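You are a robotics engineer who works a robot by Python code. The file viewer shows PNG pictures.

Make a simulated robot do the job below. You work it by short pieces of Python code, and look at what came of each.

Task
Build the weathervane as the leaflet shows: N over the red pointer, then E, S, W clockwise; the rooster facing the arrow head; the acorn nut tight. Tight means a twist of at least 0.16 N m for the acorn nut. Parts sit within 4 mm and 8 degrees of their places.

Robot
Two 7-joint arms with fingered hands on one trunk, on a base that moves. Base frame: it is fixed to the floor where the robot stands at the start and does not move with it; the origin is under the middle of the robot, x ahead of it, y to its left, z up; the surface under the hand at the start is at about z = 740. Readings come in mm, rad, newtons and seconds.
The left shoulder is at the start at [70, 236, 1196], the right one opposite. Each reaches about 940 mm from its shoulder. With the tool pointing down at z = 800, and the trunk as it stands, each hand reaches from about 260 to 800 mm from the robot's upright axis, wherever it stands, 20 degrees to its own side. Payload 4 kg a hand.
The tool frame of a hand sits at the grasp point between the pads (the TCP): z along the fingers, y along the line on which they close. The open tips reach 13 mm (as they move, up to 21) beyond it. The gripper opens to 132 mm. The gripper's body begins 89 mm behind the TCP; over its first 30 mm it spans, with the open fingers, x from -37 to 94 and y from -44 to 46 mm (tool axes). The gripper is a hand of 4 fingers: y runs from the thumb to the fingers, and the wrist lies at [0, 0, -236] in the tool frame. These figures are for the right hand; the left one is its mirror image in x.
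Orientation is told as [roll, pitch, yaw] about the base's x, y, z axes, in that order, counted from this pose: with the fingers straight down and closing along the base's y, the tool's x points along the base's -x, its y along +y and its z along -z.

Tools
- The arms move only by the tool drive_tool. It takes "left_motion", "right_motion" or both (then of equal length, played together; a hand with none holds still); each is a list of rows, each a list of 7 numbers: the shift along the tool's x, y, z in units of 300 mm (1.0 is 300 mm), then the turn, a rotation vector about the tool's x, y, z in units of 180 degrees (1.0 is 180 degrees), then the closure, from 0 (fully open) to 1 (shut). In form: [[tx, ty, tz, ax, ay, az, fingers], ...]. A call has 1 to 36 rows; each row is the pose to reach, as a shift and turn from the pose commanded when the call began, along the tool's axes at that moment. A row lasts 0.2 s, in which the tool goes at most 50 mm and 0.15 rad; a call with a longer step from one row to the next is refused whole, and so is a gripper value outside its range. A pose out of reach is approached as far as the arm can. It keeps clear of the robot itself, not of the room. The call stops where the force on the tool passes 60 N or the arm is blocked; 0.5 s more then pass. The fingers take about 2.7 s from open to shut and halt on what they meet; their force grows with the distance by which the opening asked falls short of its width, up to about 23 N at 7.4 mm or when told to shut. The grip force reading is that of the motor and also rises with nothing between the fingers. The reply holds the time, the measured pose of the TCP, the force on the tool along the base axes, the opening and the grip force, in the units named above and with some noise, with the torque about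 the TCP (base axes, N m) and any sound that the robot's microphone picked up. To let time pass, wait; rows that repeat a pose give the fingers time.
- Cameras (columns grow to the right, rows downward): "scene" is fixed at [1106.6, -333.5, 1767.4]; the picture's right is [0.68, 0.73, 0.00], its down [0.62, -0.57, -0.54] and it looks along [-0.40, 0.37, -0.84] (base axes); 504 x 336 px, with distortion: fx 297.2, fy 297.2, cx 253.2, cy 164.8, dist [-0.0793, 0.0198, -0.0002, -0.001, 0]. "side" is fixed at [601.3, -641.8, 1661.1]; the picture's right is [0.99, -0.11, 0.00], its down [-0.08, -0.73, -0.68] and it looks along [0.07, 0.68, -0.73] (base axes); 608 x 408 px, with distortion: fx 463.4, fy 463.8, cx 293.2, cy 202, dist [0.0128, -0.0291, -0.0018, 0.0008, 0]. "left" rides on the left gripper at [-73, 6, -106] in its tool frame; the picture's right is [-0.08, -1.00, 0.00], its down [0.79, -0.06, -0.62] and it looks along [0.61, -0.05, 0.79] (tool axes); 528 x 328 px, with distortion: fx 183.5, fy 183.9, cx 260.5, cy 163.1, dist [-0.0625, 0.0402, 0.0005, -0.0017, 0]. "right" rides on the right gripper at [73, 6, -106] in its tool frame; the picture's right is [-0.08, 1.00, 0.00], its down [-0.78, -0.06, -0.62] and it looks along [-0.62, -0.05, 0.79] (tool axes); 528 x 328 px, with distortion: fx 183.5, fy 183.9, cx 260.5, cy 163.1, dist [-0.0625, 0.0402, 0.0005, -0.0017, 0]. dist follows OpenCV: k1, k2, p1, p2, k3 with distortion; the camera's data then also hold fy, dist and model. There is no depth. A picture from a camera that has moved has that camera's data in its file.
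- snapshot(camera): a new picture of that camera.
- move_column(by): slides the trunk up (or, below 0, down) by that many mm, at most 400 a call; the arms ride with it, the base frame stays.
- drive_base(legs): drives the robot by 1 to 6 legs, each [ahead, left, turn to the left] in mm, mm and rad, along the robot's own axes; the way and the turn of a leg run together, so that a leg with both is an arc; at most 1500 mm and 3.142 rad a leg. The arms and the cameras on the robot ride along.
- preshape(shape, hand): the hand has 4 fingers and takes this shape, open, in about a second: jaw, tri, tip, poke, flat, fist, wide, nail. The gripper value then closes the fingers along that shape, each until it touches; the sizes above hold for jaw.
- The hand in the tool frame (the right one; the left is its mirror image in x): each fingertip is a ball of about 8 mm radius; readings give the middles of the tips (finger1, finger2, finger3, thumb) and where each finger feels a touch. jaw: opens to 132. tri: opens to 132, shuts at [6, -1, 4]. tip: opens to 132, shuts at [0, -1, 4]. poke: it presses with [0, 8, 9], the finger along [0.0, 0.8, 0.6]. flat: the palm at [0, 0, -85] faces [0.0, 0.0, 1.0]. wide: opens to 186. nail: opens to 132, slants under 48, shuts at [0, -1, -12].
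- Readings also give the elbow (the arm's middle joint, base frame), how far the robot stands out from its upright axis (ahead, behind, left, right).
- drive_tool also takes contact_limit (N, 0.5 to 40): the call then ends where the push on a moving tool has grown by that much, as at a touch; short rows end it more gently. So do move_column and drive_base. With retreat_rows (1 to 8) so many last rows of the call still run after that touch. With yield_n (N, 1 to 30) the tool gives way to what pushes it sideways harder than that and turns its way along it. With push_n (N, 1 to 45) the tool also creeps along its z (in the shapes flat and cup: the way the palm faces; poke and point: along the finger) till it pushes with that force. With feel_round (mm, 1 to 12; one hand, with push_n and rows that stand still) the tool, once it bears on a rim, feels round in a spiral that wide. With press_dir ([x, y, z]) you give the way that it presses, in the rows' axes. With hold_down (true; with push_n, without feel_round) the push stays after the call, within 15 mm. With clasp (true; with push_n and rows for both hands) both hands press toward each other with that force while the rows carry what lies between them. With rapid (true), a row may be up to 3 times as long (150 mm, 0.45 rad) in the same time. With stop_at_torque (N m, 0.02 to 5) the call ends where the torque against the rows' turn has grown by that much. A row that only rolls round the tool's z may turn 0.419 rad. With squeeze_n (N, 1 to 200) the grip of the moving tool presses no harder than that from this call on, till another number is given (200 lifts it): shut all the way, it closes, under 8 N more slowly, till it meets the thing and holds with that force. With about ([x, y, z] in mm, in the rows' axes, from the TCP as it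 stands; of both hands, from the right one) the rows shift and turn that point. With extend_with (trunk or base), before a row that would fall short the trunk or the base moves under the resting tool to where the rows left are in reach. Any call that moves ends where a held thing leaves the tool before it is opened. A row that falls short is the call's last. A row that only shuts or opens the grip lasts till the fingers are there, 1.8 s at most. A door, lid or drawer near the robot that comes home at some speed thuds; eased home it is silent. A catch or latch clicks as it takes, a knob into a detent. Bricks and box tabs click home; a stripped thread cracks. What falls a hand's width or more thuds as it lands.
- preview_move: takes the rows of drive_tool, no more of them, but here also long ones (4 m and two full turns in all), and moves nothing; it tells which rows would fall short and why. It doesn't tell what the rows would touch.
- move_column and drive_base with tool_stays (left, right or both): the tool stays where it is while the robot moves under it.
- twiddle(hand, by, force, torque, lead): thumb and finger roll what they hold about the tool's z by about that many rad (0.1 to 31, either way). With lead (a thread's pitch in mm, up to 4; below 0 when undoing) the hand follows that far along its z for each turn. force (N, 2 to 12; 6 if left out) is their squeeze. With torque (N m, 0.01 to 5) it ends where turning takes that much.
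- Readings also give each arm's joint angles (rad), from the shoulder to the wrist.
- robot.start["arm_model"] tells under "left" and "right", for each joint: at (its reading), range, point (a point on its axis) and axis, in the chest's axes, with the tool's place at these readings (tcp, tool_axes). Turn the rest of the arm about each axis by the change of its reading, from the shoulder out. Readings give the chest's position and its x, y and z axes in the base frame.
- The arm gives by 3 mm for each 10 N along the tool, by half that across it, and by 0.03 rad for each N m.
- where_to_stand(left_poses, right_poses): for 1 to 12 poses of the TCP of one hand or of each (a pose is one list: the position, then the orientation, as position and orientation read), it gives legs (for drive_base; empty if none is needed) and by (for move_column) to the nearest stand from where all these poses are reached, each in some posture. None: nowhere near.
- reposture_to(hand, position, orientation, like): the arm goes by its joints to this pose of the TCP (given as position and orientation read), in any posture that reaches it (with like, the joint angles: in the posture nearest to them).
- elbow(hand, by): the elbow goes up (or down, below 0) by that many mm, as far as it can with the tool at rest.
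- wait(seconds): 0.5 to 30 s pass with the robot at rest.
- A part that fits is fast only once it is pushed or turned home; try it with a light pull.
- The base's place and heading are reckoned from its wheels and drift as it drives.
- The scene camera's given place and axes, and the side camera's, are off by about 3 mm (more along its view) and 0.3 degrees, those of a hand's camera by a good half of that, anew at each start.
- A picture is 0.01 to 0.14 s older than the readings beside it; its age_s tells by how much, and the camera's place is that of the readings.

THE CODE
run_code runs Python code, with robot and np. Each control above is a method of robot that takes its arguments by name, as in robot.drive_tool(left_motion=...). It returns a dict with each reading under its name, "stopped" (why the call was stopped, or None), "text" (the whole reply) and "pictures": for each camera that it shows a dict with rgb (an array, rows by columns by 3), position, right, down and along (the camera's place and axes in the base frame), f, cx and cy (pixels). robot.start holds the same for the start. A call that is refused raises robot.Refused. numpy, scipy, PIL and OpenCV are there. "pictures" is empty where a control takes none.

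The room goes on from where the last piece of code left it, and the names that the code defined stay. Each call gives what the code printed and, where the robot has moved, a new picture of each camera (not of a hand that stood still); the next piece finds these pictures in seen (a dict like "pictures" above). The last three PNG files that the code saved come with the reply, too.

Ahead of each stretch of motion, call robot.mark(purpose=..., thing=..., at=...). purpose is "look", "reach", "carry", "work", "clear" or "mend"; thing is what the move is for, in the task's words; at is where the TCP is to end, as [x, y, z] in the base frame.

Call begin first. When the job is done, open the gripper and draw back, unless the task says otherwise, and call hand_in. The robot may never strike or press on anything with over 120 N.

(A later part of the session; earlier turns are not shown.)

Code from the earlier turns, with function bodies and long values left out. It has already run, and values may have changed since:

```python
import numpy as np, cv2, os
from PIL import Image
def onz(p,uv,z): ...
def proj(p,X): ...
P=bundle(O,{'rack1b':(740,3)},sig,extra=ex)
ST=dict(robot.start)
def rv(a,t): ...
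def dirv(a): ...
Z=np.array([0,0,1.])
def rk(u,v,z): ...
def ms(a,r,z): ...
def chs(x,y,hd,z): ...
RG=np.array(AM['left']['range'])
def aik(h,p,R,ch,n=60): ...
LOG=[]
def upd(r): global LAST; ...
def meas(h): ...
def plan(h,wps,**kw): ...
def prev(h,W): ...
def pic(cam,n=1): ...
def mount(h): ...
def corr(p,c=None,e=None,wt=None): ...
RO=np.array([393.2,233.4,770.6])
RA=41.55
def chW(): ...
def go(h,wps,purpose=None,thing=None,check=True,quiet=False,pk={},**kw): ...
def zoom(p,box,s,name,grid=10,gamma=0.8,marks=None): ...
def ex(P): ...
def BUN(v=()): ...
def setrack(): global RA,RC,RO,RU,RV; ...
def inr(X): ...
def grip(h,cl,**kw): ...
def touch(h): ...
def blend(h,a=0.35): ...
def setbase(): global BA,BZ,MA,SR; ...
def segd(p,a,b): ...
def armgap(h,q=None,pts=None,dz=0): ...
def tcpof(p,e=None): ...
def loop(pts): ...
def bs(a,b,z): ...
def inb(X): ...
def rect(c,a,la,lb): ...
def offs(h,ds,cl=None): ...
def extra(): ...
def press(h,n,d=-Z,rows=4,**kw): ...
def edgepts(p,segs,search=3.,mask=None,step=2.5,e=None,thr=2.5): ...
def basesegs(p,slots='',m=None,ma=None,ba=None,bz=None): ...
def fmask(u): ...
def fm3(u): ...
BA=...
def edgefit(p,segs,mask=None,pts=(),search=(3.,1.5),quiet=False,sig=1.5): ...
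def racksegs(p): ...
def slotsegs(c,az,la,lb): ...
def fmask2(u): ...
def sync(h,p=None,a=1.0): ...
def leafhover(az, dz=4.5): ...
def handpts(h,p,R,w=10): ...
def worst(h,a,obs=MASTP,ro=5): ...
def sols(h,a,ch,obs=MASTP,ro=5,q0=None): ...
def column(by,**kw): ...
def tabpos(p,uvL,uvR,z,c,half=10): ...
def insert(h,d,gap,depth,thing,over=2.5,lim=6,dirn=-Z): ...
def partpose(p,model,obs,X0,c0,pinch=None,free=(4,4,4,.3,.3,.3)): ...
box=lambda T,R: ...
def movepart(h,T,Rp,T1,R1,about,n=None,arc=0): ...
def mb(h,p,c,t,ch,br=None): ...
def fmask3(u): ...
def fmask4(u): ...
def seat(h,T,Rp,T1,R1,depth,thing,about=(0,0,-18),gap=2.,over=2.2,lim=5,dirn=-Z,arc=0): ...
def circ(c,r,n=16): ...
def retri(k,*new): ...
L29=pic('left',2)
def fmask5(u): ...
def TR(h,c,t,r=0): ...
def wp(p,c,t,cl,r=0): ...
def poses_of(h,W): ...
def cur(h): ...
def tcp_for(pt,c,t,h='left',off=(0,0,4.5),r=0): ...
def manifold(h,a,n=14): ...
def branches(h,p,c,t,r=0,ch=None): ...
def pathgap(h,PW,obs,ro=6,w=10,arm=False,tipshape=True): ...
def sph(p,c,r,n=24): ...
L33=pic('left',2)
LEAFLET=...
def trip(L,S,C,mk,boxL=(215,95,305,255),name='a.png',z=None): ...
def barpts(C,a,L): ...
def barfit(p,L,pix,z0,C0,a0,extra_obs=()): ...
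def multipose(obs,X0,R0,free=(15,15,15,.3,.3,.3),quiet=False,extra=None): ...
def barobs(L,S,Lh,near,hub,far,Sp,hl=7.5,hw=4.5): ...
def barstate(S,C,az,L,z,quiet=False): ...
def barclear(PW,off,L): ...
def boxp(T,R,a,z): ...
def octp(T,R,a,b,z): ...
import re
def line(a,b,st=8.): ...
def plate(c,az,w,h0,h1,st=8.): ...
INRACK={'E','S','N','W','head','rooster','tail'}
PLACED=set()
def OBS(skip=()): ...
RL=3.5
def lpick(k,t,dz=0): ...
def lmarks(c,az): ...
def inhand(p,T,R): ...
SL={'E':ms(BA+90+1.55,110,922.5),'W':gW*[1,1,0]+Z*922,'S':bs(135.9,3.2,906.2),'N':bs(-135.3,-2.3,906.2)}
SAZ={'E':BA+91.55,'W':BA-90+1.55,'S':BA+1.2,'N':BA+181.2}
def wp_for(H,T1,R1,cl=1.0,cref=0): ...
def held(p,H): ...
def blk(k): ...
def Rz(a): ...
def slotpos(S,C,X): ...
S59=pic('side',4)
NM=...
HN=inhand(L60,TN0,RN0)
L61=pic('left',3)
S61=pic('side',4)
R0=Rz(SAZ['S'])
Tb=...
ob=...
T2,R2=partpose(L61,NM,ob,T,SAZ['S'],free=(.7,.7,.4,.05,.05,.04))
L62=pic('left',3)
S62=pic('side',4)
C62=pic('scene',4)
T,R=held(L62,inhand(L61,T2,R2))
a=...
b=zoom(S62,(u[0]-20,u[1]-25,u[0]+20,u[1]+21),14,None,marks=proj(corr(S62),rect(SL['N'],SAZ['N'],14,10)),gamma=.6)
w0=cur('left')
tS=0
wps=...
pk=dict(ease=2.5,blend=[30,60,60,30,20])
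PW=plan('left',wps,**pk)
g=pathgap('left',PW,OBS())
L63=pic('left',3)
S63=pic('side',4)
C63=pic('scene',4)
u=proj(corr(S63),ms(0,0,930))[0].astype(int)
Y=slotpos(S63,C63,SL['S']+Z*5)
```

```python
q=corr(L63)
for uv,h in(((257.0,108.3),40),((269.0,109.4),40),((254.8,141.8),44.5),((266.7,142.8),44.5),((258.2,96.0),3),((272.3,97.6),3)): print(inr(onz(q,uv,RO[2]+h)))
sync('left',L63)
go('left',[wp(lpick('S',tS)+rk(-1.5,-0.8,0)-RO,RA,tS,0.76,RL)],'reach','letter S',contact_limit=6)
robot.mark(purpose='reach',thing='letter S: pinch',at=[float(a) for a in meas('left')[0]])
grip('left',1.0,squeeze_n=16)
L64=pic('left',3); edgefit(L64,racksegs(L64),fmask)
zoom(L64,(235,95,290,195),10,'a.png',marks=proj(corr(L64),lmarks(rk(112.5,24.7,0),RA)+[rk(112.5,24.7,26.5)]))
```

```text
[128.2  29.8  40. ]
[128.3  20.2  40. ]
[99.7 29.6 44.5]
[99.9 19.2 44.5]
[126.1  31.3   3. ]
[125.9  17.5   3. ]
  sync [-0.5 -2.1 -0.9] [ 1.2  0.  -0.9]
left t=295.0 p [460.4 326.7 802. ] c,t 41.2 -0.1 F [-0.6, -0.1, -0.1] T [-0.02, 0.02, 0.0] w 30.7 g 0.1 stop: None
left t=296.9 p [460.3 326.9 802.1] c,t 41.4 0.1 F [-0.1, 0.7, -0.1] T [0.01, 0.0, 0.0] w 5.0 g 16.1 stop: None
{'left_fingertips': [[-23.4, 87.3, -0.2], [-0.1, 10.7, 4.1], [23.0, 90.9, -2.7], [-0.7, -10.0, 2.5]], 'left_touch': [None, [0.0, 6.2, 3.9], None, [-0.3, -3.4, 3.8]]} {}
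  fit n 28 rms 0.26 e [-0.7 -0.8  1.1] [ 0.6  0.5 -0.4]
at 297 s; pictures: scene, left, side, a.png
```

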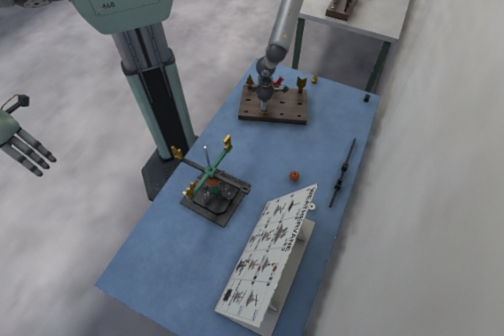

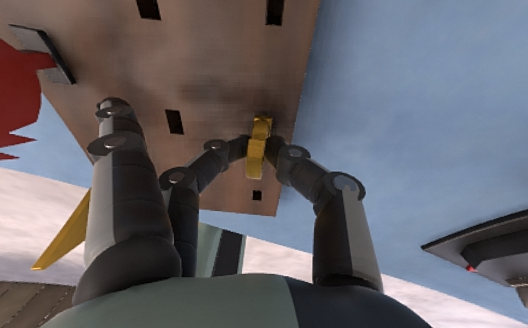

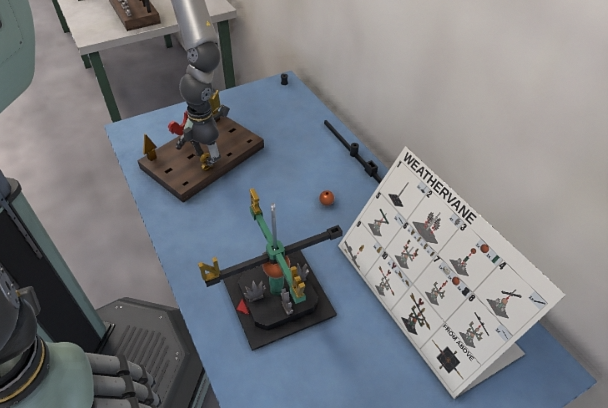

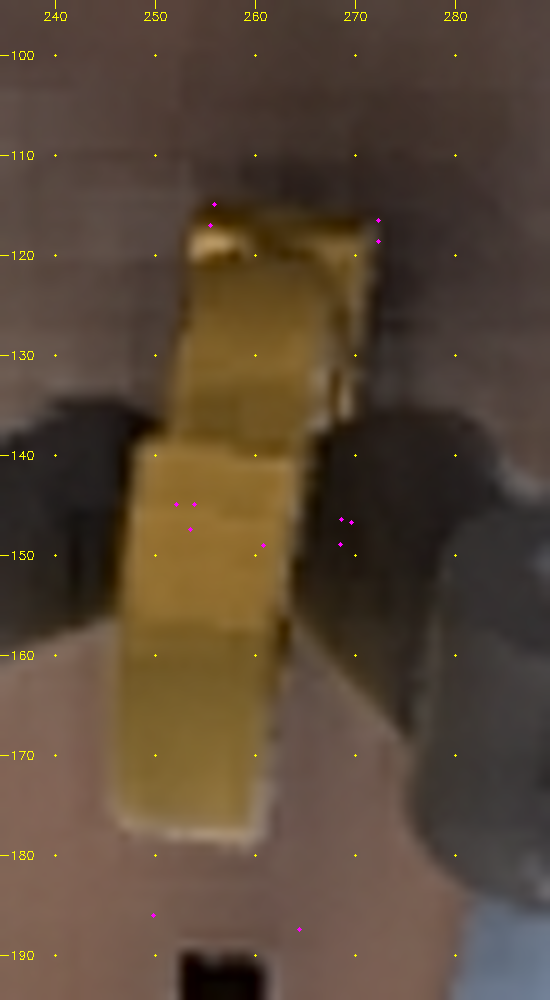

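```python
SM={'n1':(16.1,4.8,40),'n2':(16.1,-4.8,40),'f2':(-12.0,-5,45),'f1':(-12.0,5,45),'b1':(14,6.8,3),'b2':(14,-6.8,3)}
obS={'n1':(248.0,138.3),'n2':(264.4,139.8),'f2':(260.3,179.3),'f1':(245.6,177.8),'b1':(253.5,116.6),'b2':(271.8,118.4)}
TS0,RS0=partpose(L64,SM,obS,rk(112.1,24.6,0.2),RA,free=(1,1,.5,.05,.02,.04)); print(inr(TS0))
HS=inhand(L64,TS0,RS0); print(HS[0].round(1))
SL['S']=Y-dirv(BA)*.6; SAZ['S']=BA+0.4
hov=wp_for(HS,SL['S']+Z*22,Rz(SAZ['S']),cref=18); print(np.round(hov,1))
w0=cur('left'); INRACK.discard('S')
wps=[wp(w0[:3]+Z*60,RA,tS,1,RL),wp((590,215,950),33,0,1,RL),wp((715,50,1000),22,hov[4],1,hov[6]),wp(np.array(hov[:3])+Z*30,hov[3],hov[4],1,hov[6]),hov]
pk=dict(ease=3.2,blend=[30,60,50,25,20])
PW=plan('left',wps,**pk); g=pathgap('left',PW,OBS()); print(g); prev('left',PW)
print(pathgap('left',[wp_for(HS,SL['S']-Z*6,Rz(SAZ['S']),cref=18)],LEAFLET), pathgap('left',PW,LEAFLET))
```

```text
resid [[0.4, -0.3], [-0.3, 0.1], [0.0, 0.3], [0.1, -0.1], [0.4, -0.1], [-0.5, 0.1]] sd [0.3 0.3 0.4] [0.4 0.4 0.4]
  rot deg (part axes) [-3.4  0.2  0.6] pinch in part [ 1.6 -0.9 26.2]
[112.3  25.5   0.3]
[ 1.7 -2.3 30.1]
[ 7.515e+02 -4.210e+01  9.599e+02  1.790e+01  3.000e-01  1.000e+00
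  6.900e+00]
[31, 31, 39, 76, 114, 152, 146, 123, 107, 99, 89, 83, 89, 92, 75, 64, 47, 41]
18 rows: every row is in reach
left fingertips at the last pose, as now bent (base frame): [[748.0, 44.0, 971.0], [748.0, -34.0, 957.0], [703.0, 34.0, 974.0], [755.0, -55.0, 956.0]]
[106] [378, 383, 386, 365, 338, 311, 288, 260, 236, 214, 186, 162, 145, 138, 136, 132, 123, 120]
at 297 s; pictures: scene, side
```

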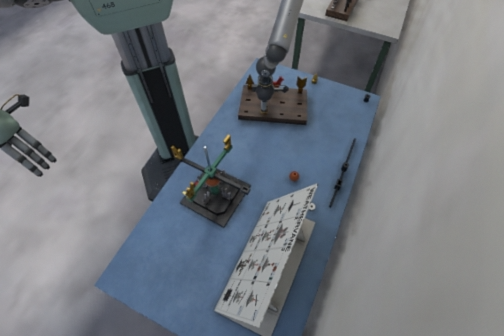

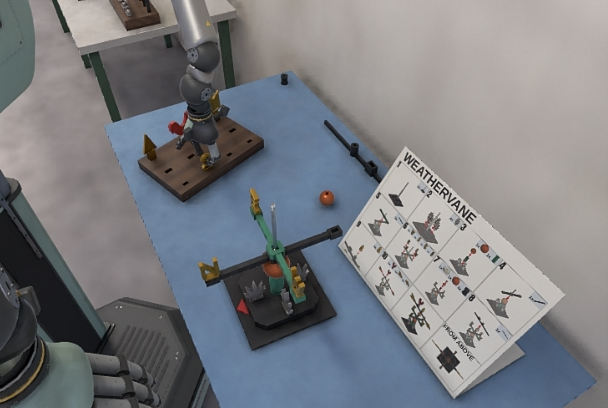

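```python
go('left',wps,'carry','letter S to the far end of the black bar',pk=pk)
L65=pic('left',3); S65=pic('side',4); C65=pic('scene',4)
edgefit(L65,basesegs(L65,''),fmask)
T,R=held(L65,HS); print(inb(T),inb(SL['S']))
zoom(L65,(235,85,295,195),9,'a.png',marks=proj(corr(L65),[T+R@np.array(v) for v in SM.values()]+blk('S')),gamma=.6)
u=proj(corr(S65),SL['S']+Z*25)[0].astype(int)
zoom(S65,(u[0]-25,u[1]-30,u[0]+25,u[1]+25),16,'b.png',marks=proj(corr(S65),[T+R@np.array(v) for v in SM.values()]+blk('S')+[T+R@np.array([x,y,-12]) for x in(-7,7) for y in(-4.5,4.5)]),gamma=.6)
```

```text
left t=301.8 p [750.1 -41.6 959.2] c,t 17.9 0.3 F [0.2, 0.5, -0.4] T [0.02, 0.0, -0.02] w 5.0 g 15.9 stop: None
  fit n 37 rms 0.20 e [ 0.1  0.7 -0.3] [-0.4  0.1  0.6]
[135.49   1.96 929.56] [1.3510e+02 7.9000e-01 9.0776e+02]
at 302 s; pictures: scene, left, side, a.png, b.png
```

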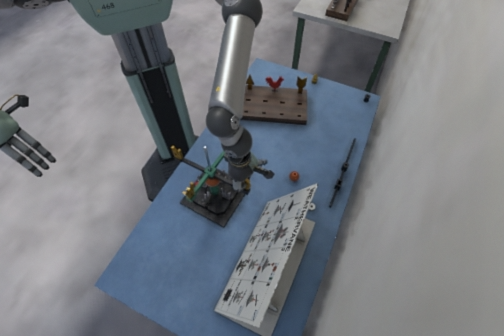

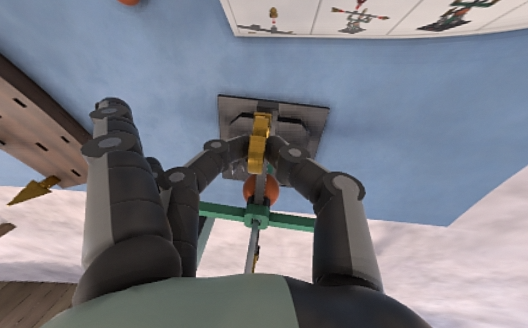

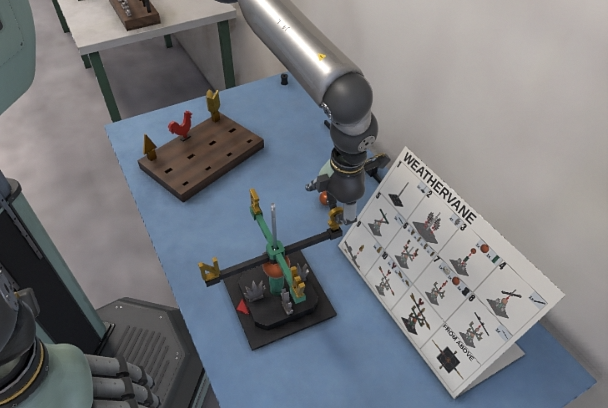

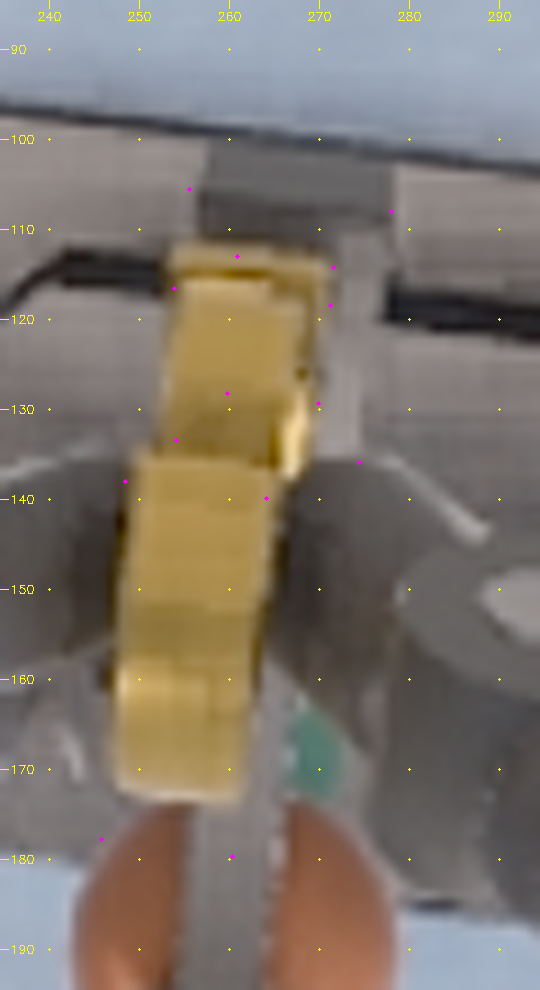

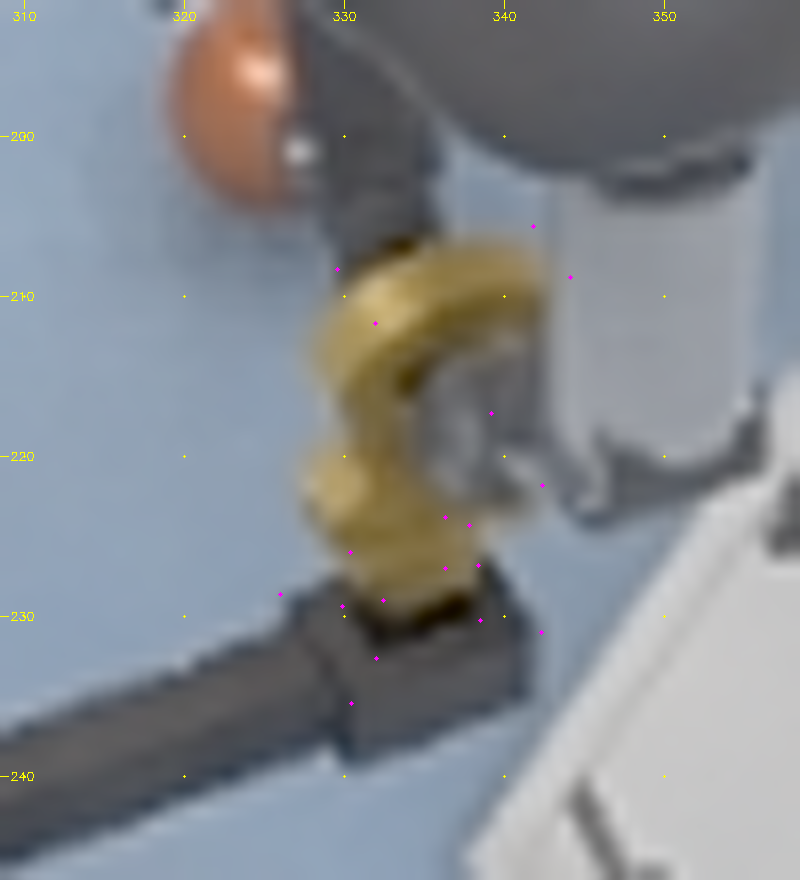

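```python
ob={'n1':(249.6,134.8),'n2':(265.3,136.0),'f2':(261.3,174.0),'f1':(247.2,172.6),'b1':(253.3,113.2),'b2':(271.2,114.8)}
T2,R2=partpose(L65,SM,ob,T-Z*5,SAZ['S'],free=(2,1,3,.06,.12,.06)); print(inb(T2),inb(T2+R2@[0,0,-12]))
def Sout(y):
    o=[]
    for a in np.radians(np.arange(25,200,22)): o.append((15.6*np.cos(a),y,35.5+12.7*np.sin(a)))
    for a in np.radians(np.arange(-155,20,22)): o.append((15.6*np.cos(a),y,16.5+12.7*np.sin(a)))
    return np.array(o)
Sall=np.r_[Sout(4.8),Sout(-4.8),[(x,y,0) for x in(-14,14) for y in(-6.7,6.7)],[(x,y,-12) for x in(-7.2,7.2) for y in(-4.5,4.5)]]
u=proj(corr(S65),SL['S']+Z*25)[0].astype(int)
a=zoom(S65,(u[0]-16,u[1]-20,u[0]+16,u[1]+20),18,None,marks=proj(corr(S65),Sall@R2.T+T2),gamma=.6)
u=proj(corr(S59),rk(112,25,25))[0].astype(int)
b=zoom(S59,(u[0]-16,u[1]-20,u[0]+16,u[1]+20),18,None,marks=proj(corr(S59),Sall[:-4]@Rz(RA).T+rk(112.1,24.6,0)),gamma=.6)
Image.fromarray(np.hstack([a,b])).save('a.png')
a=zoom(L65,(245,95,285,141),15,None,gamma=.7,marks=proj(corr(L65),Sall[-8:]@R2.T+T2)); b=zoom(L64,(245,95,285,141),15,None,gamma=.6,marks=proj(corr(L64),Sall[-8:]@RS0.T+TS0))
Image.fromarray(np.hstack([a,b])).save('b.png'); touch('left')
```

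```text
resid [[0.2, -0.3], [-0.4, 0.2], [0.1, 0.2], [0.1, 0.0], [0.5, -0.1], [-0.4, 0.1]] sd [0.4 0.3 0.7] [0.4 0.4 0.5]
  rot deg (part axes) [ 1.2 -1.7 -0.1] pinch in part [ 1.8 -1.1 32. ]
[136.13   2.93 923.7 ] [136.48   3.18 911.71]
{'left_fingertips': [[-23.5, 89.4, -1.8], [-0.1, 10.7, 4.1], [23.3, 82.5, 2.2], [-0.7, -10.0, 2.5]], 'left_touch': [None, [0.5, 5.5, 5.6], None, [-0.4, -4.4, 3.5]]} {}
at 302 s; pictures: a.png, b.png
```

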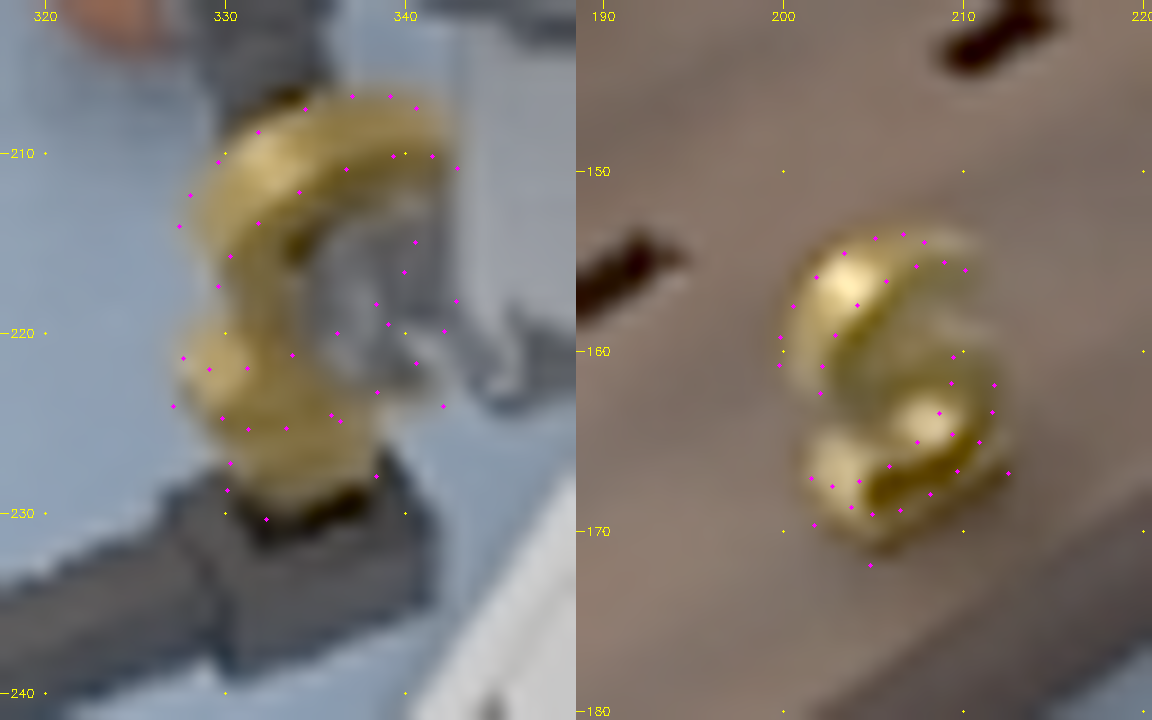

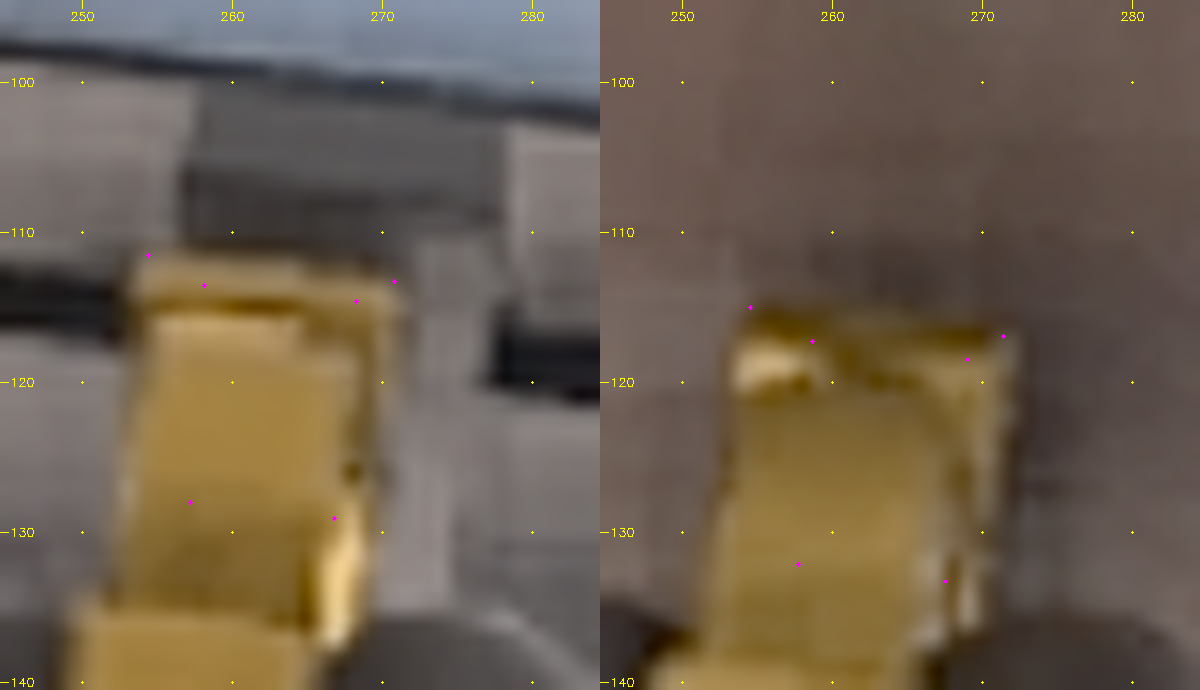

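```python
R0=Rz(SAZ['S'])@rv([0,1,0],np.radians(-.6))
Tb,Rb=multipose([(L65,(14,10,0),(256.5,105.6),.4),(L65,(14,-10,0),(278.4,108.3),.4),(L65,(-14,-10,0),(274.7,135.9),[.4,3])],SL['S'],R0,free=(1.5,1.5,.3,.01,.005,.005)); print(inb(Tb))
SL['S']=Tb
left=seat('left',T2,R2,Tb,R0,12.5,'letter S into its slot',about=(0,0,-12),gap=3,over=4,lim=4)
L66=pic('left',3); S66=pic('side',4); C66=pic('scene',4)
edgefit(L66,basesegs(L66,''),fmask)
T,R=held(L66,inhand(L65,T2,R2)); print(inb(T))
a=zoom(L66,(240,100,285,146),14,None,gamma=.6,marks=proj(corr(L66),[T+R@np.array(v) for v in SM.values()]+rect(T,SAZ['S'],14,10)))
u=proj(corr(S66),SL['S']+Z*10)[0].astype(int)
b=zoom(S66,(u[0]-20,u[1]-25,u[0]+20,u[1]+21),14,None,marks=proj(corr(S66),np.r_[rect(SL['S'],SAZ['S'],14,10),Sall[:-4]@R.T+T]),gamma=.6)
Image.fromarray(np.hstack([a,b])).save('a.png')
```

```text
resid [[-0.4, 0.1], [0.1, -0.1], [0.2, 0.0]]
  T-X0 (part axes) [-0.05 -0.45 -0.02] rot deg [-0.05  0.02 -0.08] sd [0.3 0.2 0.3] [0.6 0.3 0.3]
[1.3505e+02 3.4000e-01 9.0773e+02]
left t=304.3 p [751.7 -44.2 939. ] c,t 17.8 -0.8 F [-0.3, -0.1, 0.8] T [0.01, 0.0, -0.01] w 5.0 g 16.5 stop: None
    ['left_mean force: [0.45, 0.32, 0.78]']
  left to go -5.0
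  fit n 35 rms 0.21 e [ 0.6 -0.3 -0.6] [0.7 0.4 1.4]
[ 1.3498e+02 -8.7000e-01  9.0392e+02]
at 304 s; pictures: scene, left, side, a.png
```

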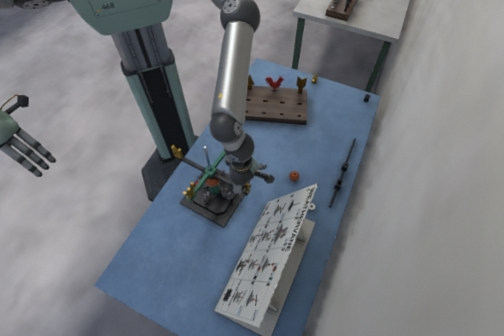

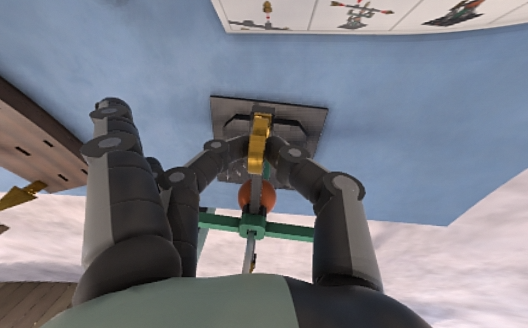

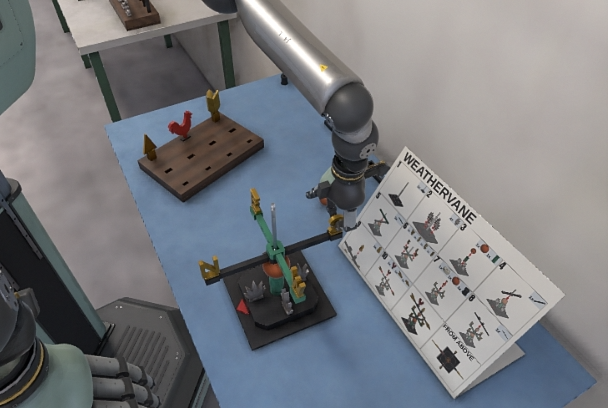

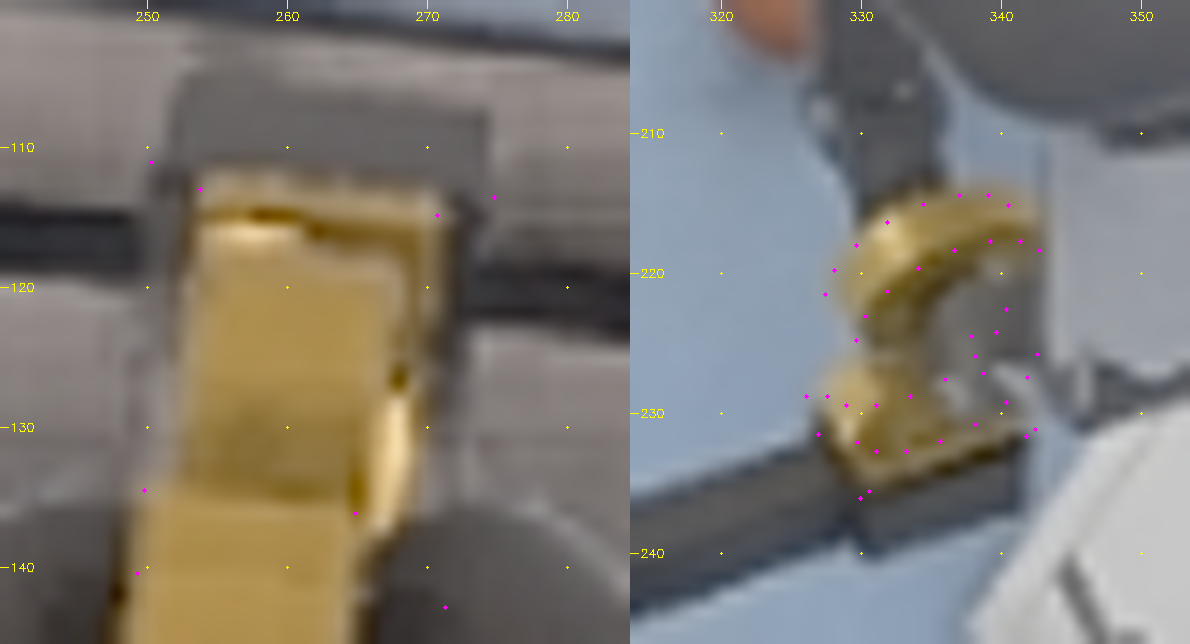

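```python
robot.mark(purpose='clear',thing='letter S',at=[float(a) for a in meas('left')[0]])
grip('left',0.74); sync('left'); PLACED.add('S')
print(ST['chest position'],ST['left_joint angles'])
ch0=chW()
for zc in (1290,1240,1190):
    ch=(np.r_[ch0[0][:2],zc],ch0[1]); print('chest',zc)
    for t in (40,45):
        print(' sleeve t',t,[branches('left',np.array([717.6,776.5,760]),c,t,r=7,ch=ch) for c in(10,25,40,55)])
        print(' top    t',t,[branches('left',ms(0,0,1085),c,t,r=7,ch=ch) for c in(-27,-20,-14,-5)])
        print(' bottom t',t,[branches('left',ms(0,0,942),c,t,r=7,ch=ch) for c in(-27,-20,-14,-5)])
    print(' ball t35',[branches('left',np.array([777,191,762]),c,35,r=7,ch=ch) for c in(-27,-14,0,20)])
    for t in (0,10,20):
        print(' washer t',t,[branches('left',np.array([909,147,733]),c,t,ch=ch) for c in(-60,-20,20,60,100)])
        print(' w top  t',t,[branches('left',ms(0,0,1060),c,t,ch=ch) for c in(-60,-20,20,60,100)])
        print(' hub    t',t,[branches('left',np.array([888,376,765]),c,t,ch=ch) for c in(-69,-20,21,60,111)])
```

```text
left t=306.0 p [751.6 -44.1 938.8] c,t 17.8 -0.8 F [0.4, 0.5, -0.3] T [0.0, 0.0, -0.02] w 35.1 g 0.1 stop: None
{'left_fingertips': [[-22.7, 102.1, -10.3], [0.4, 25.4, 5.4], [22.8, 101.6, -11.2], [-0.1, -26.5, 2.7]]} {}
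  sync [-0.  -0.1 -1.2] [ 0.6 -1.  -1.5]
[98.7, 20.8, 1399.5] [1.522, 0.108, -2.161, 0.824, -1.182, 0.354, -1.705]
chest 1290
Traceback (most recent call last):
  File "code69", line 3, in branches
    Q,m,E,J=aik(h,p,TR(h,c,t,r),ch or chW(),60)
            ~~~^^^^^^^^^^^^^^^^^^^^^^^^^^^^^^^^
  File "code12", line 34, in aik
    s6=Rz(q7)@s7
       ~~^^^^
  File "code111", line 2, in Rz
    def Rz(a): return rv(Z,np.radians(a))
                      ~~^^^^^^^^^^^^^^^^^
  File "code8", line 9, in rv
    return np.eye(3)+np.sin(t)*K+(1-np.cos(t))*K@K
                     ~~~~~~~~~^~
ValueError: operands could not be broadcast together with shapes (16,) (3,3)
at 306 s; pictures: scene, left, side
```

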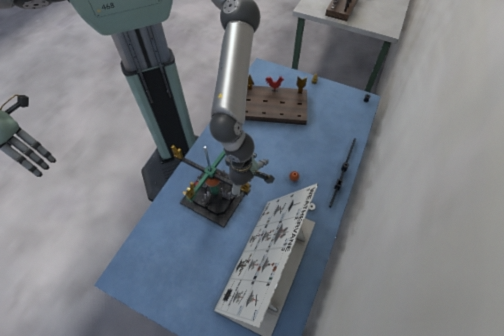

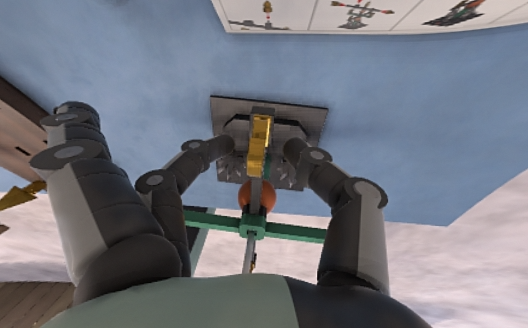

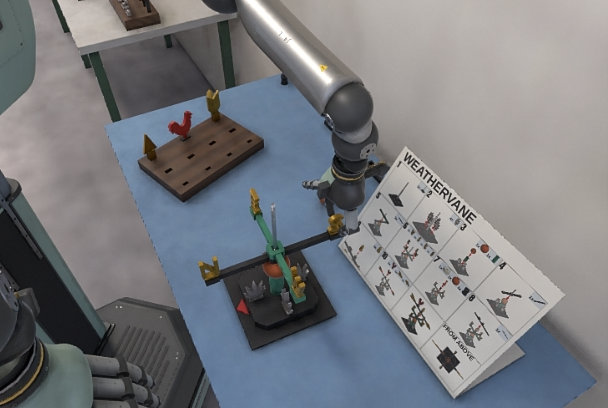

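```python
def Rz(a):
    c,s=np.cos(a),np.sin(a);o=np.zeros_like(a);l=o+1
    return np.moveaxis(np.array([[c,-s,o],[s,c,o],[o,o,l]]),(0,1),(-2,-1))
def RZ(a): return rv(Z,np.radians(a))
ch0=chW()
for zc in (1290,1240,1190):
    ch=(np.r_[ch0[0][:2],zc],ch0[1]); print('chest',zc)
    for t in (40,45):
        print(' sleeve t',t,[branches('left',np.array([717.6,776.5,760]),c,t,r=7,ch=ch) for c in(10,25,40,55)])
        print(' top    t',t,[branches('left',ms(0,0,1085),c,t,r=7,ch=ch) for c in(-27,-20,-14,-5)])
        print(' bottom t',t,[branches('left',ms(0,0,942),c,t,r=7,ch=ch) for c in(-27,-20,-14,-5)])
    print(' ball t35',[branches('left',np.array([777,191,762]),c,35,r=7,ch=ch) for c in(-27,-14,0,20)])
    for t in (0,10,20):
        print(' washer t',t,[branches('left',np.array([909,147,733]),c,t,ch=ch) for c in(-60,-20,20,60,100)])
        print(' w top  t',t,[branches('left',ms(0,0,1060),c,t,ch=ch) for c in(-60,-20,20,60,100)])
        print(' hub    t',t,[branches('left',np.array([888,376,765]),c,t,ch=ch) for c in(-69,-20,21,60,111)])
print(RG)
print([(round(l['clock']),l['chest position'][2],l['left_joint angles']) for l in LOG if 140<l['clock']<180][::2])
```

```text
chest 1290
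 sleeve t 40 [' 0.34/ 0.27', ' 0.58/ 0.64', ' 0.70/ 0.71', ' 0.59/ 0.66']
 top    t 40 [' 0.26/ 0.00', ' 0.29/-1.00', ' 0.33/-1.00', ' 0.32/-1.00']
 bottom t 40 [' 0.32/ 0.37', ' 0.28/ 0.31', ' 0.25/ 0.23', ' 0.23/ 0.12']
 sleeve t 45 [' 0.30/ 0.32', ' 0.59/ 0.67', ' 0.74/ 0.76', ' 0.43/ 0.72']
 top    t 45 [' 0.21/ 0.09', ' 0.25/ 0.02', ' 0.29/-1.00', ' 0.29/-1.00']
 bottom t 45 [' 0.30/ 0.36', ' 0.24/ 0.36', ' 0.20/ 0.27', ' 0.19/ 0.14']
 ball t35 [' 0.16/ 0.80', ' 0.36/ 0.81', ' 0.49/ 0.82', ' 0.55/ 0.74']
 washer t 0 ['   none   ', '   none   ', '   none   ', '   none   ', '   none   ']
 w top  t 0 [' 0.40/-1.00', ' 0.40/-1.00', ' 0.40/-1.00', ' 0.40/-1.00', ' 0.40/-1.00']
 hub    t 0 ['   none   ', '   none   ', '   none   ', '   none   ', '   none   ']
 washer t 10 ['   none   ', '   none   ', '   none   ', '   none   ', '   none   ']
 w top  t 10 [' 0.45/-1.00', ' 0.40/-1.00', ' 0.37/-1.00', ' 0.33/-1.00', ' 0.30/-1.00']
 hub    t 10 ['   none   ', ' 0.15/ 0.48', ' 0.18/ 0.57', '-1.00/ 0.36', '   none   ']
 washer t 20 ['   none   ', ' 0.35/ 0.63', ' 0.24/ 0.61', '   none   ', '   none   ']
 w top  t 20 [' 0.48/-1.00', ' 0.42/-1.00', ' 0.35/-1.00', ' 0.26/-1.00', ' 0.20/-1.00']
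 hub    t 20 ['   none   ', ' 0.19/ 0.75', ' 0.59/ 0.84', ' 0.12/ 0.62', '   none   ']
chest 1240
 sleeve t 40 [' 0.46/ 0.68', ' 0.46/ 0.87', ' 0.59/ 0.92', ' 0.74/ 0.88']
 top    t 40 [' 0.26/-1.00', ' 0.29/-1.00', ' 0.33/-1.00', ' 0.35/-1.00']
 bottom t 40 [' 0.32/ 0.26', ' 0.30/ 0.18', ' 0.28/ 0.11', ' 0.25/ 0.01']
 sleeve t 45 [' 0.53/ 0.67', ' 0.52/ 0.90', ' 0.57/ 0.96', ' 0.75/ 0.93']
 top    t 45 [' 0.20/-1.00', ' 0.24/-1.00', ' 0.28/-1.00', ' 0.33/-1.00']
 bottom t 45 [' 0.29/ 0.29', ' 0.25/ 0.25', ' 0.25/ 0.16', ' 0.21/ 0.04']
 ball t35 [' 0.13/ 0.65', ' 0.37/ 0.76', ' 0.62/ 0.75', ' 0.40/ 0.60']
 washer t 0 ['   none   ', '   none   ', '   none   ', '   none   ', '   none   ']
 w top  t 0 [' 0.38/-1.00', ' 0.38/-1.00', ' 0.38/-1.00', ' 0.38/-1.00', ' 0.38/-1.00']
 hub    t 0 ['   none   ', '   none   ', '   none   ', '   none   ', '   none   ']
 washer t 10 ['-1.00/ 0.29', ' 0.16/ 0.59', '-1.00/ 0.55', '   none   ', '   none   ']
 w top  t 10 [' 0.45/-1.00', ' 0.40/-1.00', ' 0.36/-1.00', ' 0.32/-1.00', ' 0.30/-1.00']
 hub    t 10 ['-1.00/-1.00', ' 0.13/ 0.62', ' 0.44/ 0.66', ' 0.02/ 0.60', '   none   ']
 washer t 20 ['-1.00/ 0.55', ' 0.34/ 0.75', ' 0.55/ 0.64', '-1.00/ 0.22', '   none   ']
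 w top  t 20 [' 0.49/-1.00', ' 0.42/-1.00', ' 0.35/-1.00', ' 0.25/-1.00', ' 0.15/-1.00']
 hub    t 20 ['   none   ', ' 0.16/ 0.74', ' 0.60/ 0.71', ' 0.45/ 0.70', '   none   ']
chest 1190
 sleeve t 40 [' 0.24/ 0.87', ' 0.39/ 0.99', '-1.00/ 1.05', ' 0.68/ 1.00']
 top    t 40 [' 0.28/-1.00', ' 0.31/-1.00', ' 0.35/-1.00', ' 0.35/-1.00']
 bottom t 40 [' 0.28/ 0.12', ' 0.31/ 0.05', ' 0.31/-1.00', ' 0.30/-1.00']
 sleeve t 45 ['-1.00/ 0.87', ' 0.43/ 0.98', '-1.00/ 1.02', ' 0.74/ 1.04']
 top    t 45 [' 0.22/-1.00', ' 0.26/-1.00', ' 0.30/-1.00', ' 0.32/-1.00']
 bottom t 45 [' 0.24/ 0.20', ' 0.28/ 0.13', ' 0.29/ 0.05', ' 0.25/-1.00']
 ball t35 [' 0.16/ 0.41', ' 0.44/ 0.67', ' 0.55/ 0.63', ' 0.31/ 0.44']
 washer t 0 ['   none   ', '   none   ', '   none   ', '   none   ', '   none   ']
 w top  t 0 [' 0.35/-1.00', ' 0.35/-1.00', ' 0.35/-1.00', ' 0.35/-1.00', ' 0.35/-1.00']
 hub    t 0 ['-1.00/ 0.38', '-1.00/ 0.46', '-1.00/ 0.46', '-1.00/ 0.46', '-1.00/ 0.26']
 washer t 10 ['-1.00/ 0.56', ' 0.27/ 0.64', ' 0.26/ 0.56', '-1.00/ 0.46', '   none   ']
 w top  t 10 [' 0.44/-1.00', ' 0.40/-1.00', ' 0.35/-1.00', ' 0.30/-1.00', ' 0.25/-1.00']
 hub    t 10 ['-1.00/ 0.30', ' 0.10/ 0.56', ' 0.45/ 0.56', ' 0.26/ 0.57', '-1.00/ 0.01']
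 washer t 20 ['-1.00/ 0.64', ' 0.36/ 0.70', ' 0.50/ 0.61', '-1.00/ 0.52', '   none   ']
 w top  t 20 [' 0.50/-1.00', ' 0.42/-1.00', ' 0.35/-1.00', ' 0.25/-1.00', ' 0.10/-1.00']
 hub    t 20 ['-1.00/-1.00', ' 0.13/ 0.60', ' 0.55/ 0.63', ' 0.36/ 0.57', '   none   ']
[[-1.15192  2.96706]
 [-0.40143  2.56563]
 [-2.56563  2.56563]
 [ 0.03491  2.51327]
 [-1.46608  1.46608]
 [-2.00713  2.00713]
 [-3.00197  3.00197]]
[(143, 1396.9, [1.812, 0.293, -2.084, 2.32, -1.473, -1.035, -1.098]), (154, 1397.7, [1.19, 0.267, -2.576, 1.634, 0.508, -1.189, -2.745]), (161, 1399.6, [0.841, 0.737, -1.78, 1.171, -0.017, -0.995, -2.59]), (164, 1399.6, [0.813, 0.649, -1.787, 0.99, -0.007, -0.904, -2.574]), (173, 1397.7, [0.895, 0.422, -1.552, 1.866, -1.183, -1.595, -1.997]), (179, 1397.7, [1.143, 0.225, -2.112, 1.642, -0.909, -1.391, -1.749])]
at 306 s; pictures: none, as the robot has not moved
```

```python
q=corr(C66)
TC=[onz(q,uv,740) for uv in ((96,286),(257,58.5),(380,96))]; print(np.round(TC))
print([l for l in LAST['text'].split('\n') if 'stand' in l or 'base' in l or 'ahead' in l])
d=TC[1]-TC[0]; print('edge az',np.degrees(np.arctan2(d[1],d[0]))); n=np.cross(d/np.linalg.norm(d),Z); print(n,(TC[0]-[95,21,740])@n)
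c=[]
for nme,v in list(globals().items()):
    if re.match(r'^L\d+$',nme) and isinstance(v,dict) and 'position' in v:
        q=corr(v); row=[]
        for k in ('bsl','hub','washer','nuttop'):
            X=P[k]; dd=np.linalg.norm(X-q['position']); uv=proj(q,X)[0]
            if 10<uv[0]<518 and 10<uv[1]<318 and (X-q['position'])@q['along']>0.4*dd and dd<480: row.append((k,round(dd),uv.round().tolist()))
        if row: c.append((int(nme[1:]),row))
for a in sorted(c): print(a)
```

```text
[[ 618. -598.  740.]
 [ 133.  598.  740.]
 [ 752.  852.  740.]]
['stands out: [733.0, 288.0, 330.0, 614.0]']
edge az 112.09766266730874
[ 0.92654398  0.37618647 -0.        ] 251.89240115629747
(18, [('washer', 471, [47.0, 181.0])])
(25, [('nuttop', 470, [339.0, 252.0])])
(26, [('nuttop', 468, [339.0, 258.0])])
(28, [('bsl', 238, [229.0, 70.0])])
(29, [('bsl', 213, [229.0, 70.0])])
(32, [('hub', 228, [156.0, 63.0]), ('washer', 218, [381.0, 127.0])])
(33, [('hub', 204, [132.0, 50.0]), ('washer', 191, [401.0, 127.0])])
(36, [('hub', 325, [295.0, 276.0])])
(37, [('hub', 317, [294.0, 297.0])])
(46, [('washer', 459, [511.0, 62.0])])
(57, [('washer', 480, [75.0, 91.0])])
(58, [('washer', 479, [76.0, 90.0])])
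at 306 s; pictures: none, as the robot has not moved
```

```python
a=zoom(L29,(204,35,254,95),10,None,gamma=.55)
u=proj(corr(S66),P['bsl'])[0].astype(int); b=zoom(S66,(u[0]-10,u[1]-9,u[0]+10,u[1]+15),25,None,gamma=.6)
Image.fromarray(np.hstack([a[:600],b[:600]])).save('a.png')
zoom(L33,(40,0,440,200),3,'b.png',gamma=.6,grid=20)
u=proj(corr(S63),P['hub'])[0].astype(int); zoom(S63,(u[0]-40,u[1]-35,u[0]+40,u[1]+45),11,'c.png',gamma=.6)
```

```text
at 306 s; pictures: a.png, b.png, c.png
```

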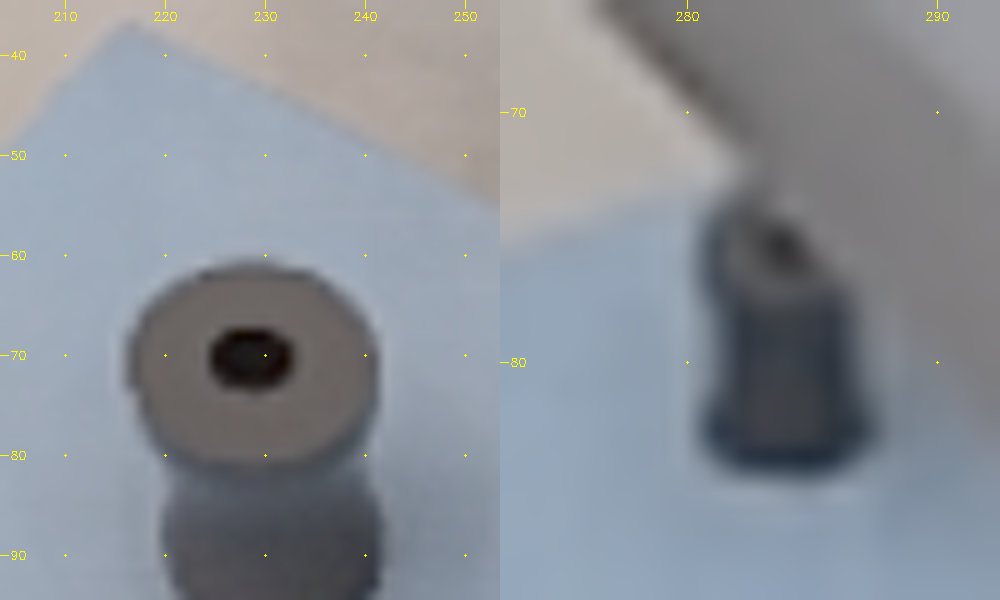

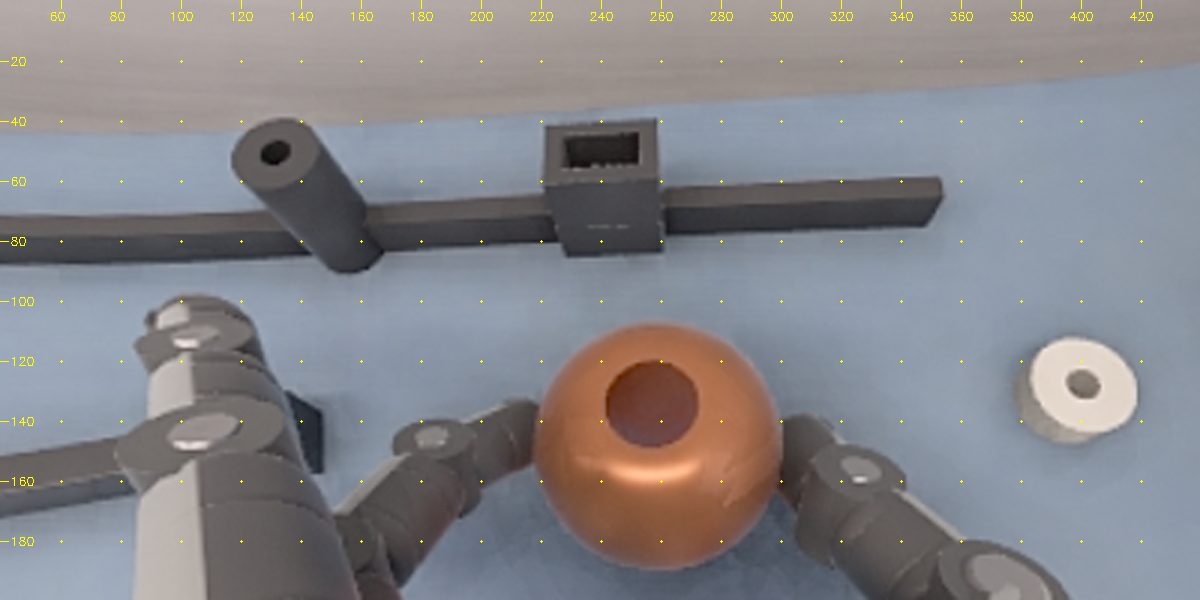

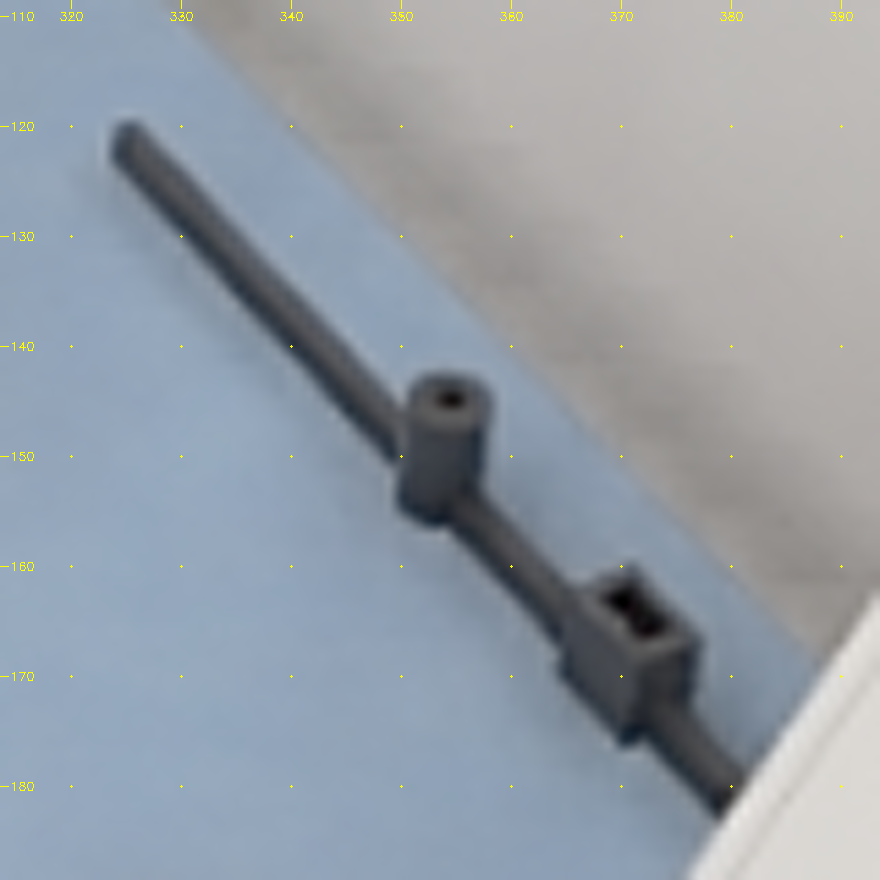

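```python
import time
def mA(p,c,t,ch,r=0,n=24):
    Q,m,E,J=aik('left',np.array(p,float),TR('left',c,t,r),ch,n)
    if not len(m): return -1,-1
    A=(Q[:,2]<-.9)&(Q[:,0]>-.5)
    return (m[A].max() if A.any() else -1), m.max()
PH={'sleeve':[[((717.6,776.5,760),c,42),(ms(0,0,1085),-18,42),(ms(0,0,942),-18,42)] for c in (45,60)],
 'washer':[[((909,147,733),20,0),(ms(0,0,1055),20,0),(ms(0,0,980),20,0)]],
 'shaft':[[((888,376,768),21,0),(ms(0,0,1090),198,0),(ms(0,0,1020),198,0)]],
 'nut':[[((463,685,770),40,0),(ms(0,0,1095),20,0),(ms(0,0,1055),20,0)]],
 'rooster':[[(rk(154,173,42),RA,0),(rk(154,173,120),RA,0),(ms(108,87,1090),-72,0),(ms(108,87,1060),-72,0)]],
 'tail':[[(rk(274,173,50),RA,t0),(rk(274,173,110),RA,t0),(ms(108,250,1000),c,t),(ms(108,210,1000),c,t)] for t0,c,t in((-45,-72,45),(-60,-72,30),(45,108,-45),(60,108,-30))],
 'head':[[(rk(34,173,50),RA,t0),(rk(34,173,110),RA,t0),(ms(-72,230,1000),c,t),(ms(-72,190,1000),c,t)] for t0,c,t in((-45,108,45),(-60,108,30),(45,-72,-45),(60,-72,-30))]}
ZS=(1110,1190,1270,1350,1430)
def evals(x,y,hd):
    out={}
    for k,opts in PH.items():
        best=(-2,None,None)
        for i,o in enumerate(opts):
            for z in ZS:
                ch=chs(x,y,hd,z); m=9
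                for p,c,t in o:
                    m=min(m,mA(p,c,t,ch)[0])
                    if m<best[0] or m<0: break
                if m>best[0]: best=(round(float(m),2),i,z)
        out[k]=best
    return out
t0=time.time(); RES={}
for s in [(95,21,-20),(130,-60,-30),(170,-60,-30),(190,-110,-30),(170,-60,-45),(150,0,-40),(150,0,-20),(200,-140,-20)]:
    RES[s]=evals(*s); print(s,round(348-np.array(s[:2])@n[:2]),{k:v for k,v in RES[s].items()})
print(time.time()-t0)
```

```text
(95, 21, -20) 252 {'sleeve': (0.24, 0, 1110), 'washer': (-1.0, 0, 1110), 'shaft': (-1.0, 0, 1110), 'nut': (0.38, 0, 1430), 'rooster': (0.32, 0, 1350), 'tail': (0.13, 0, 1350), 'head': (-1.0, 0, 1110)}
(130, -60, -30) 250 {'sleeve': (-1.0, 0, 1110), 'washer': (0.26, 0, 1190), 'shaft': (0.25, 0, 1190), 'nut': (0.26, 0, 1270), 'rooster': (0.12, 0, 1350), 'tail': (0.13, 3, 1430), 'head': (-1.0, 0, 1110)}
(170, -60, -30) 213 {'sleeve': (-1.0, 0, 1110), 'washer': (0.23, 0, 1350), 'shaft': (0.23, 0, 1190), 'nut': (0.26, 0, 1190), 'rooster': (0.06, 0, 1190), 'tail': (0.06, 0, 1350), 'head': (-1.0, 0, 1110)}
(190, -110, -30) 213 {'sleeve': (-1.0, 0, 1110), 'washer': (0.09, 0, 1110), 'shaft': (0.09, 0, 1190), 'nut': (0.12, 0, 1190), 'rooster': (-1.0, 0, 1110), 'tail': (0.13, 3, 1430), 'head': (-1.0, 0, 1110)}
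(170, -60, -45) 213 {'sleeve': (-1.0, 0, 1110), 'washer': (0.12, 0, 1430), 'shaft': (0.01, 0, 1350), 'nut': (0.0, 0, 1190), 'rooster': (-1.0, 0, 1110), 'tail': (0.13, 3, 1430), 'head': (-1.0, 0, 1110)}
(150, 0, -40) 209 {'sleeve': (-1.0, 0, 1110), 'washer': (0.26, 0, 1350), 'shaft': (0.25, 0, 1350), 'nut': (0.2, 0, 1190), 'rooster': (0.01, 0, 1350), 'tail': (0.07, 3, 1430), 'head': (-1.0, 0, 1110)}
(150, 0, -20) 209 {'sleeve': (0.11, 0, 1350), 'washer': (0.38, 0, 1190), 'shaft': (0.34, 0, 1270), 'nut': (0.38, 0, 1430), 'rooster': (0.29, 0, 1350), 'tail': (0.04, 0, 1350), 'head': (-1.0, 0, 1110)}
(200, -140, -20) 215 {'sleeve': (-1.0, 0, 1110), 'washer': (0.14, 0, 1350), 'shaft': (0.15, 0, 1190), 'nut': (0.18, 0, 1190), 'rooster': (0.01, 0, 1190), 'tail': (0.33, 2, 1430), 'head': (-1.0, 0, 1110)}
2.201371669769287
at 306 s; pictures: none, as the robot has not moved
```

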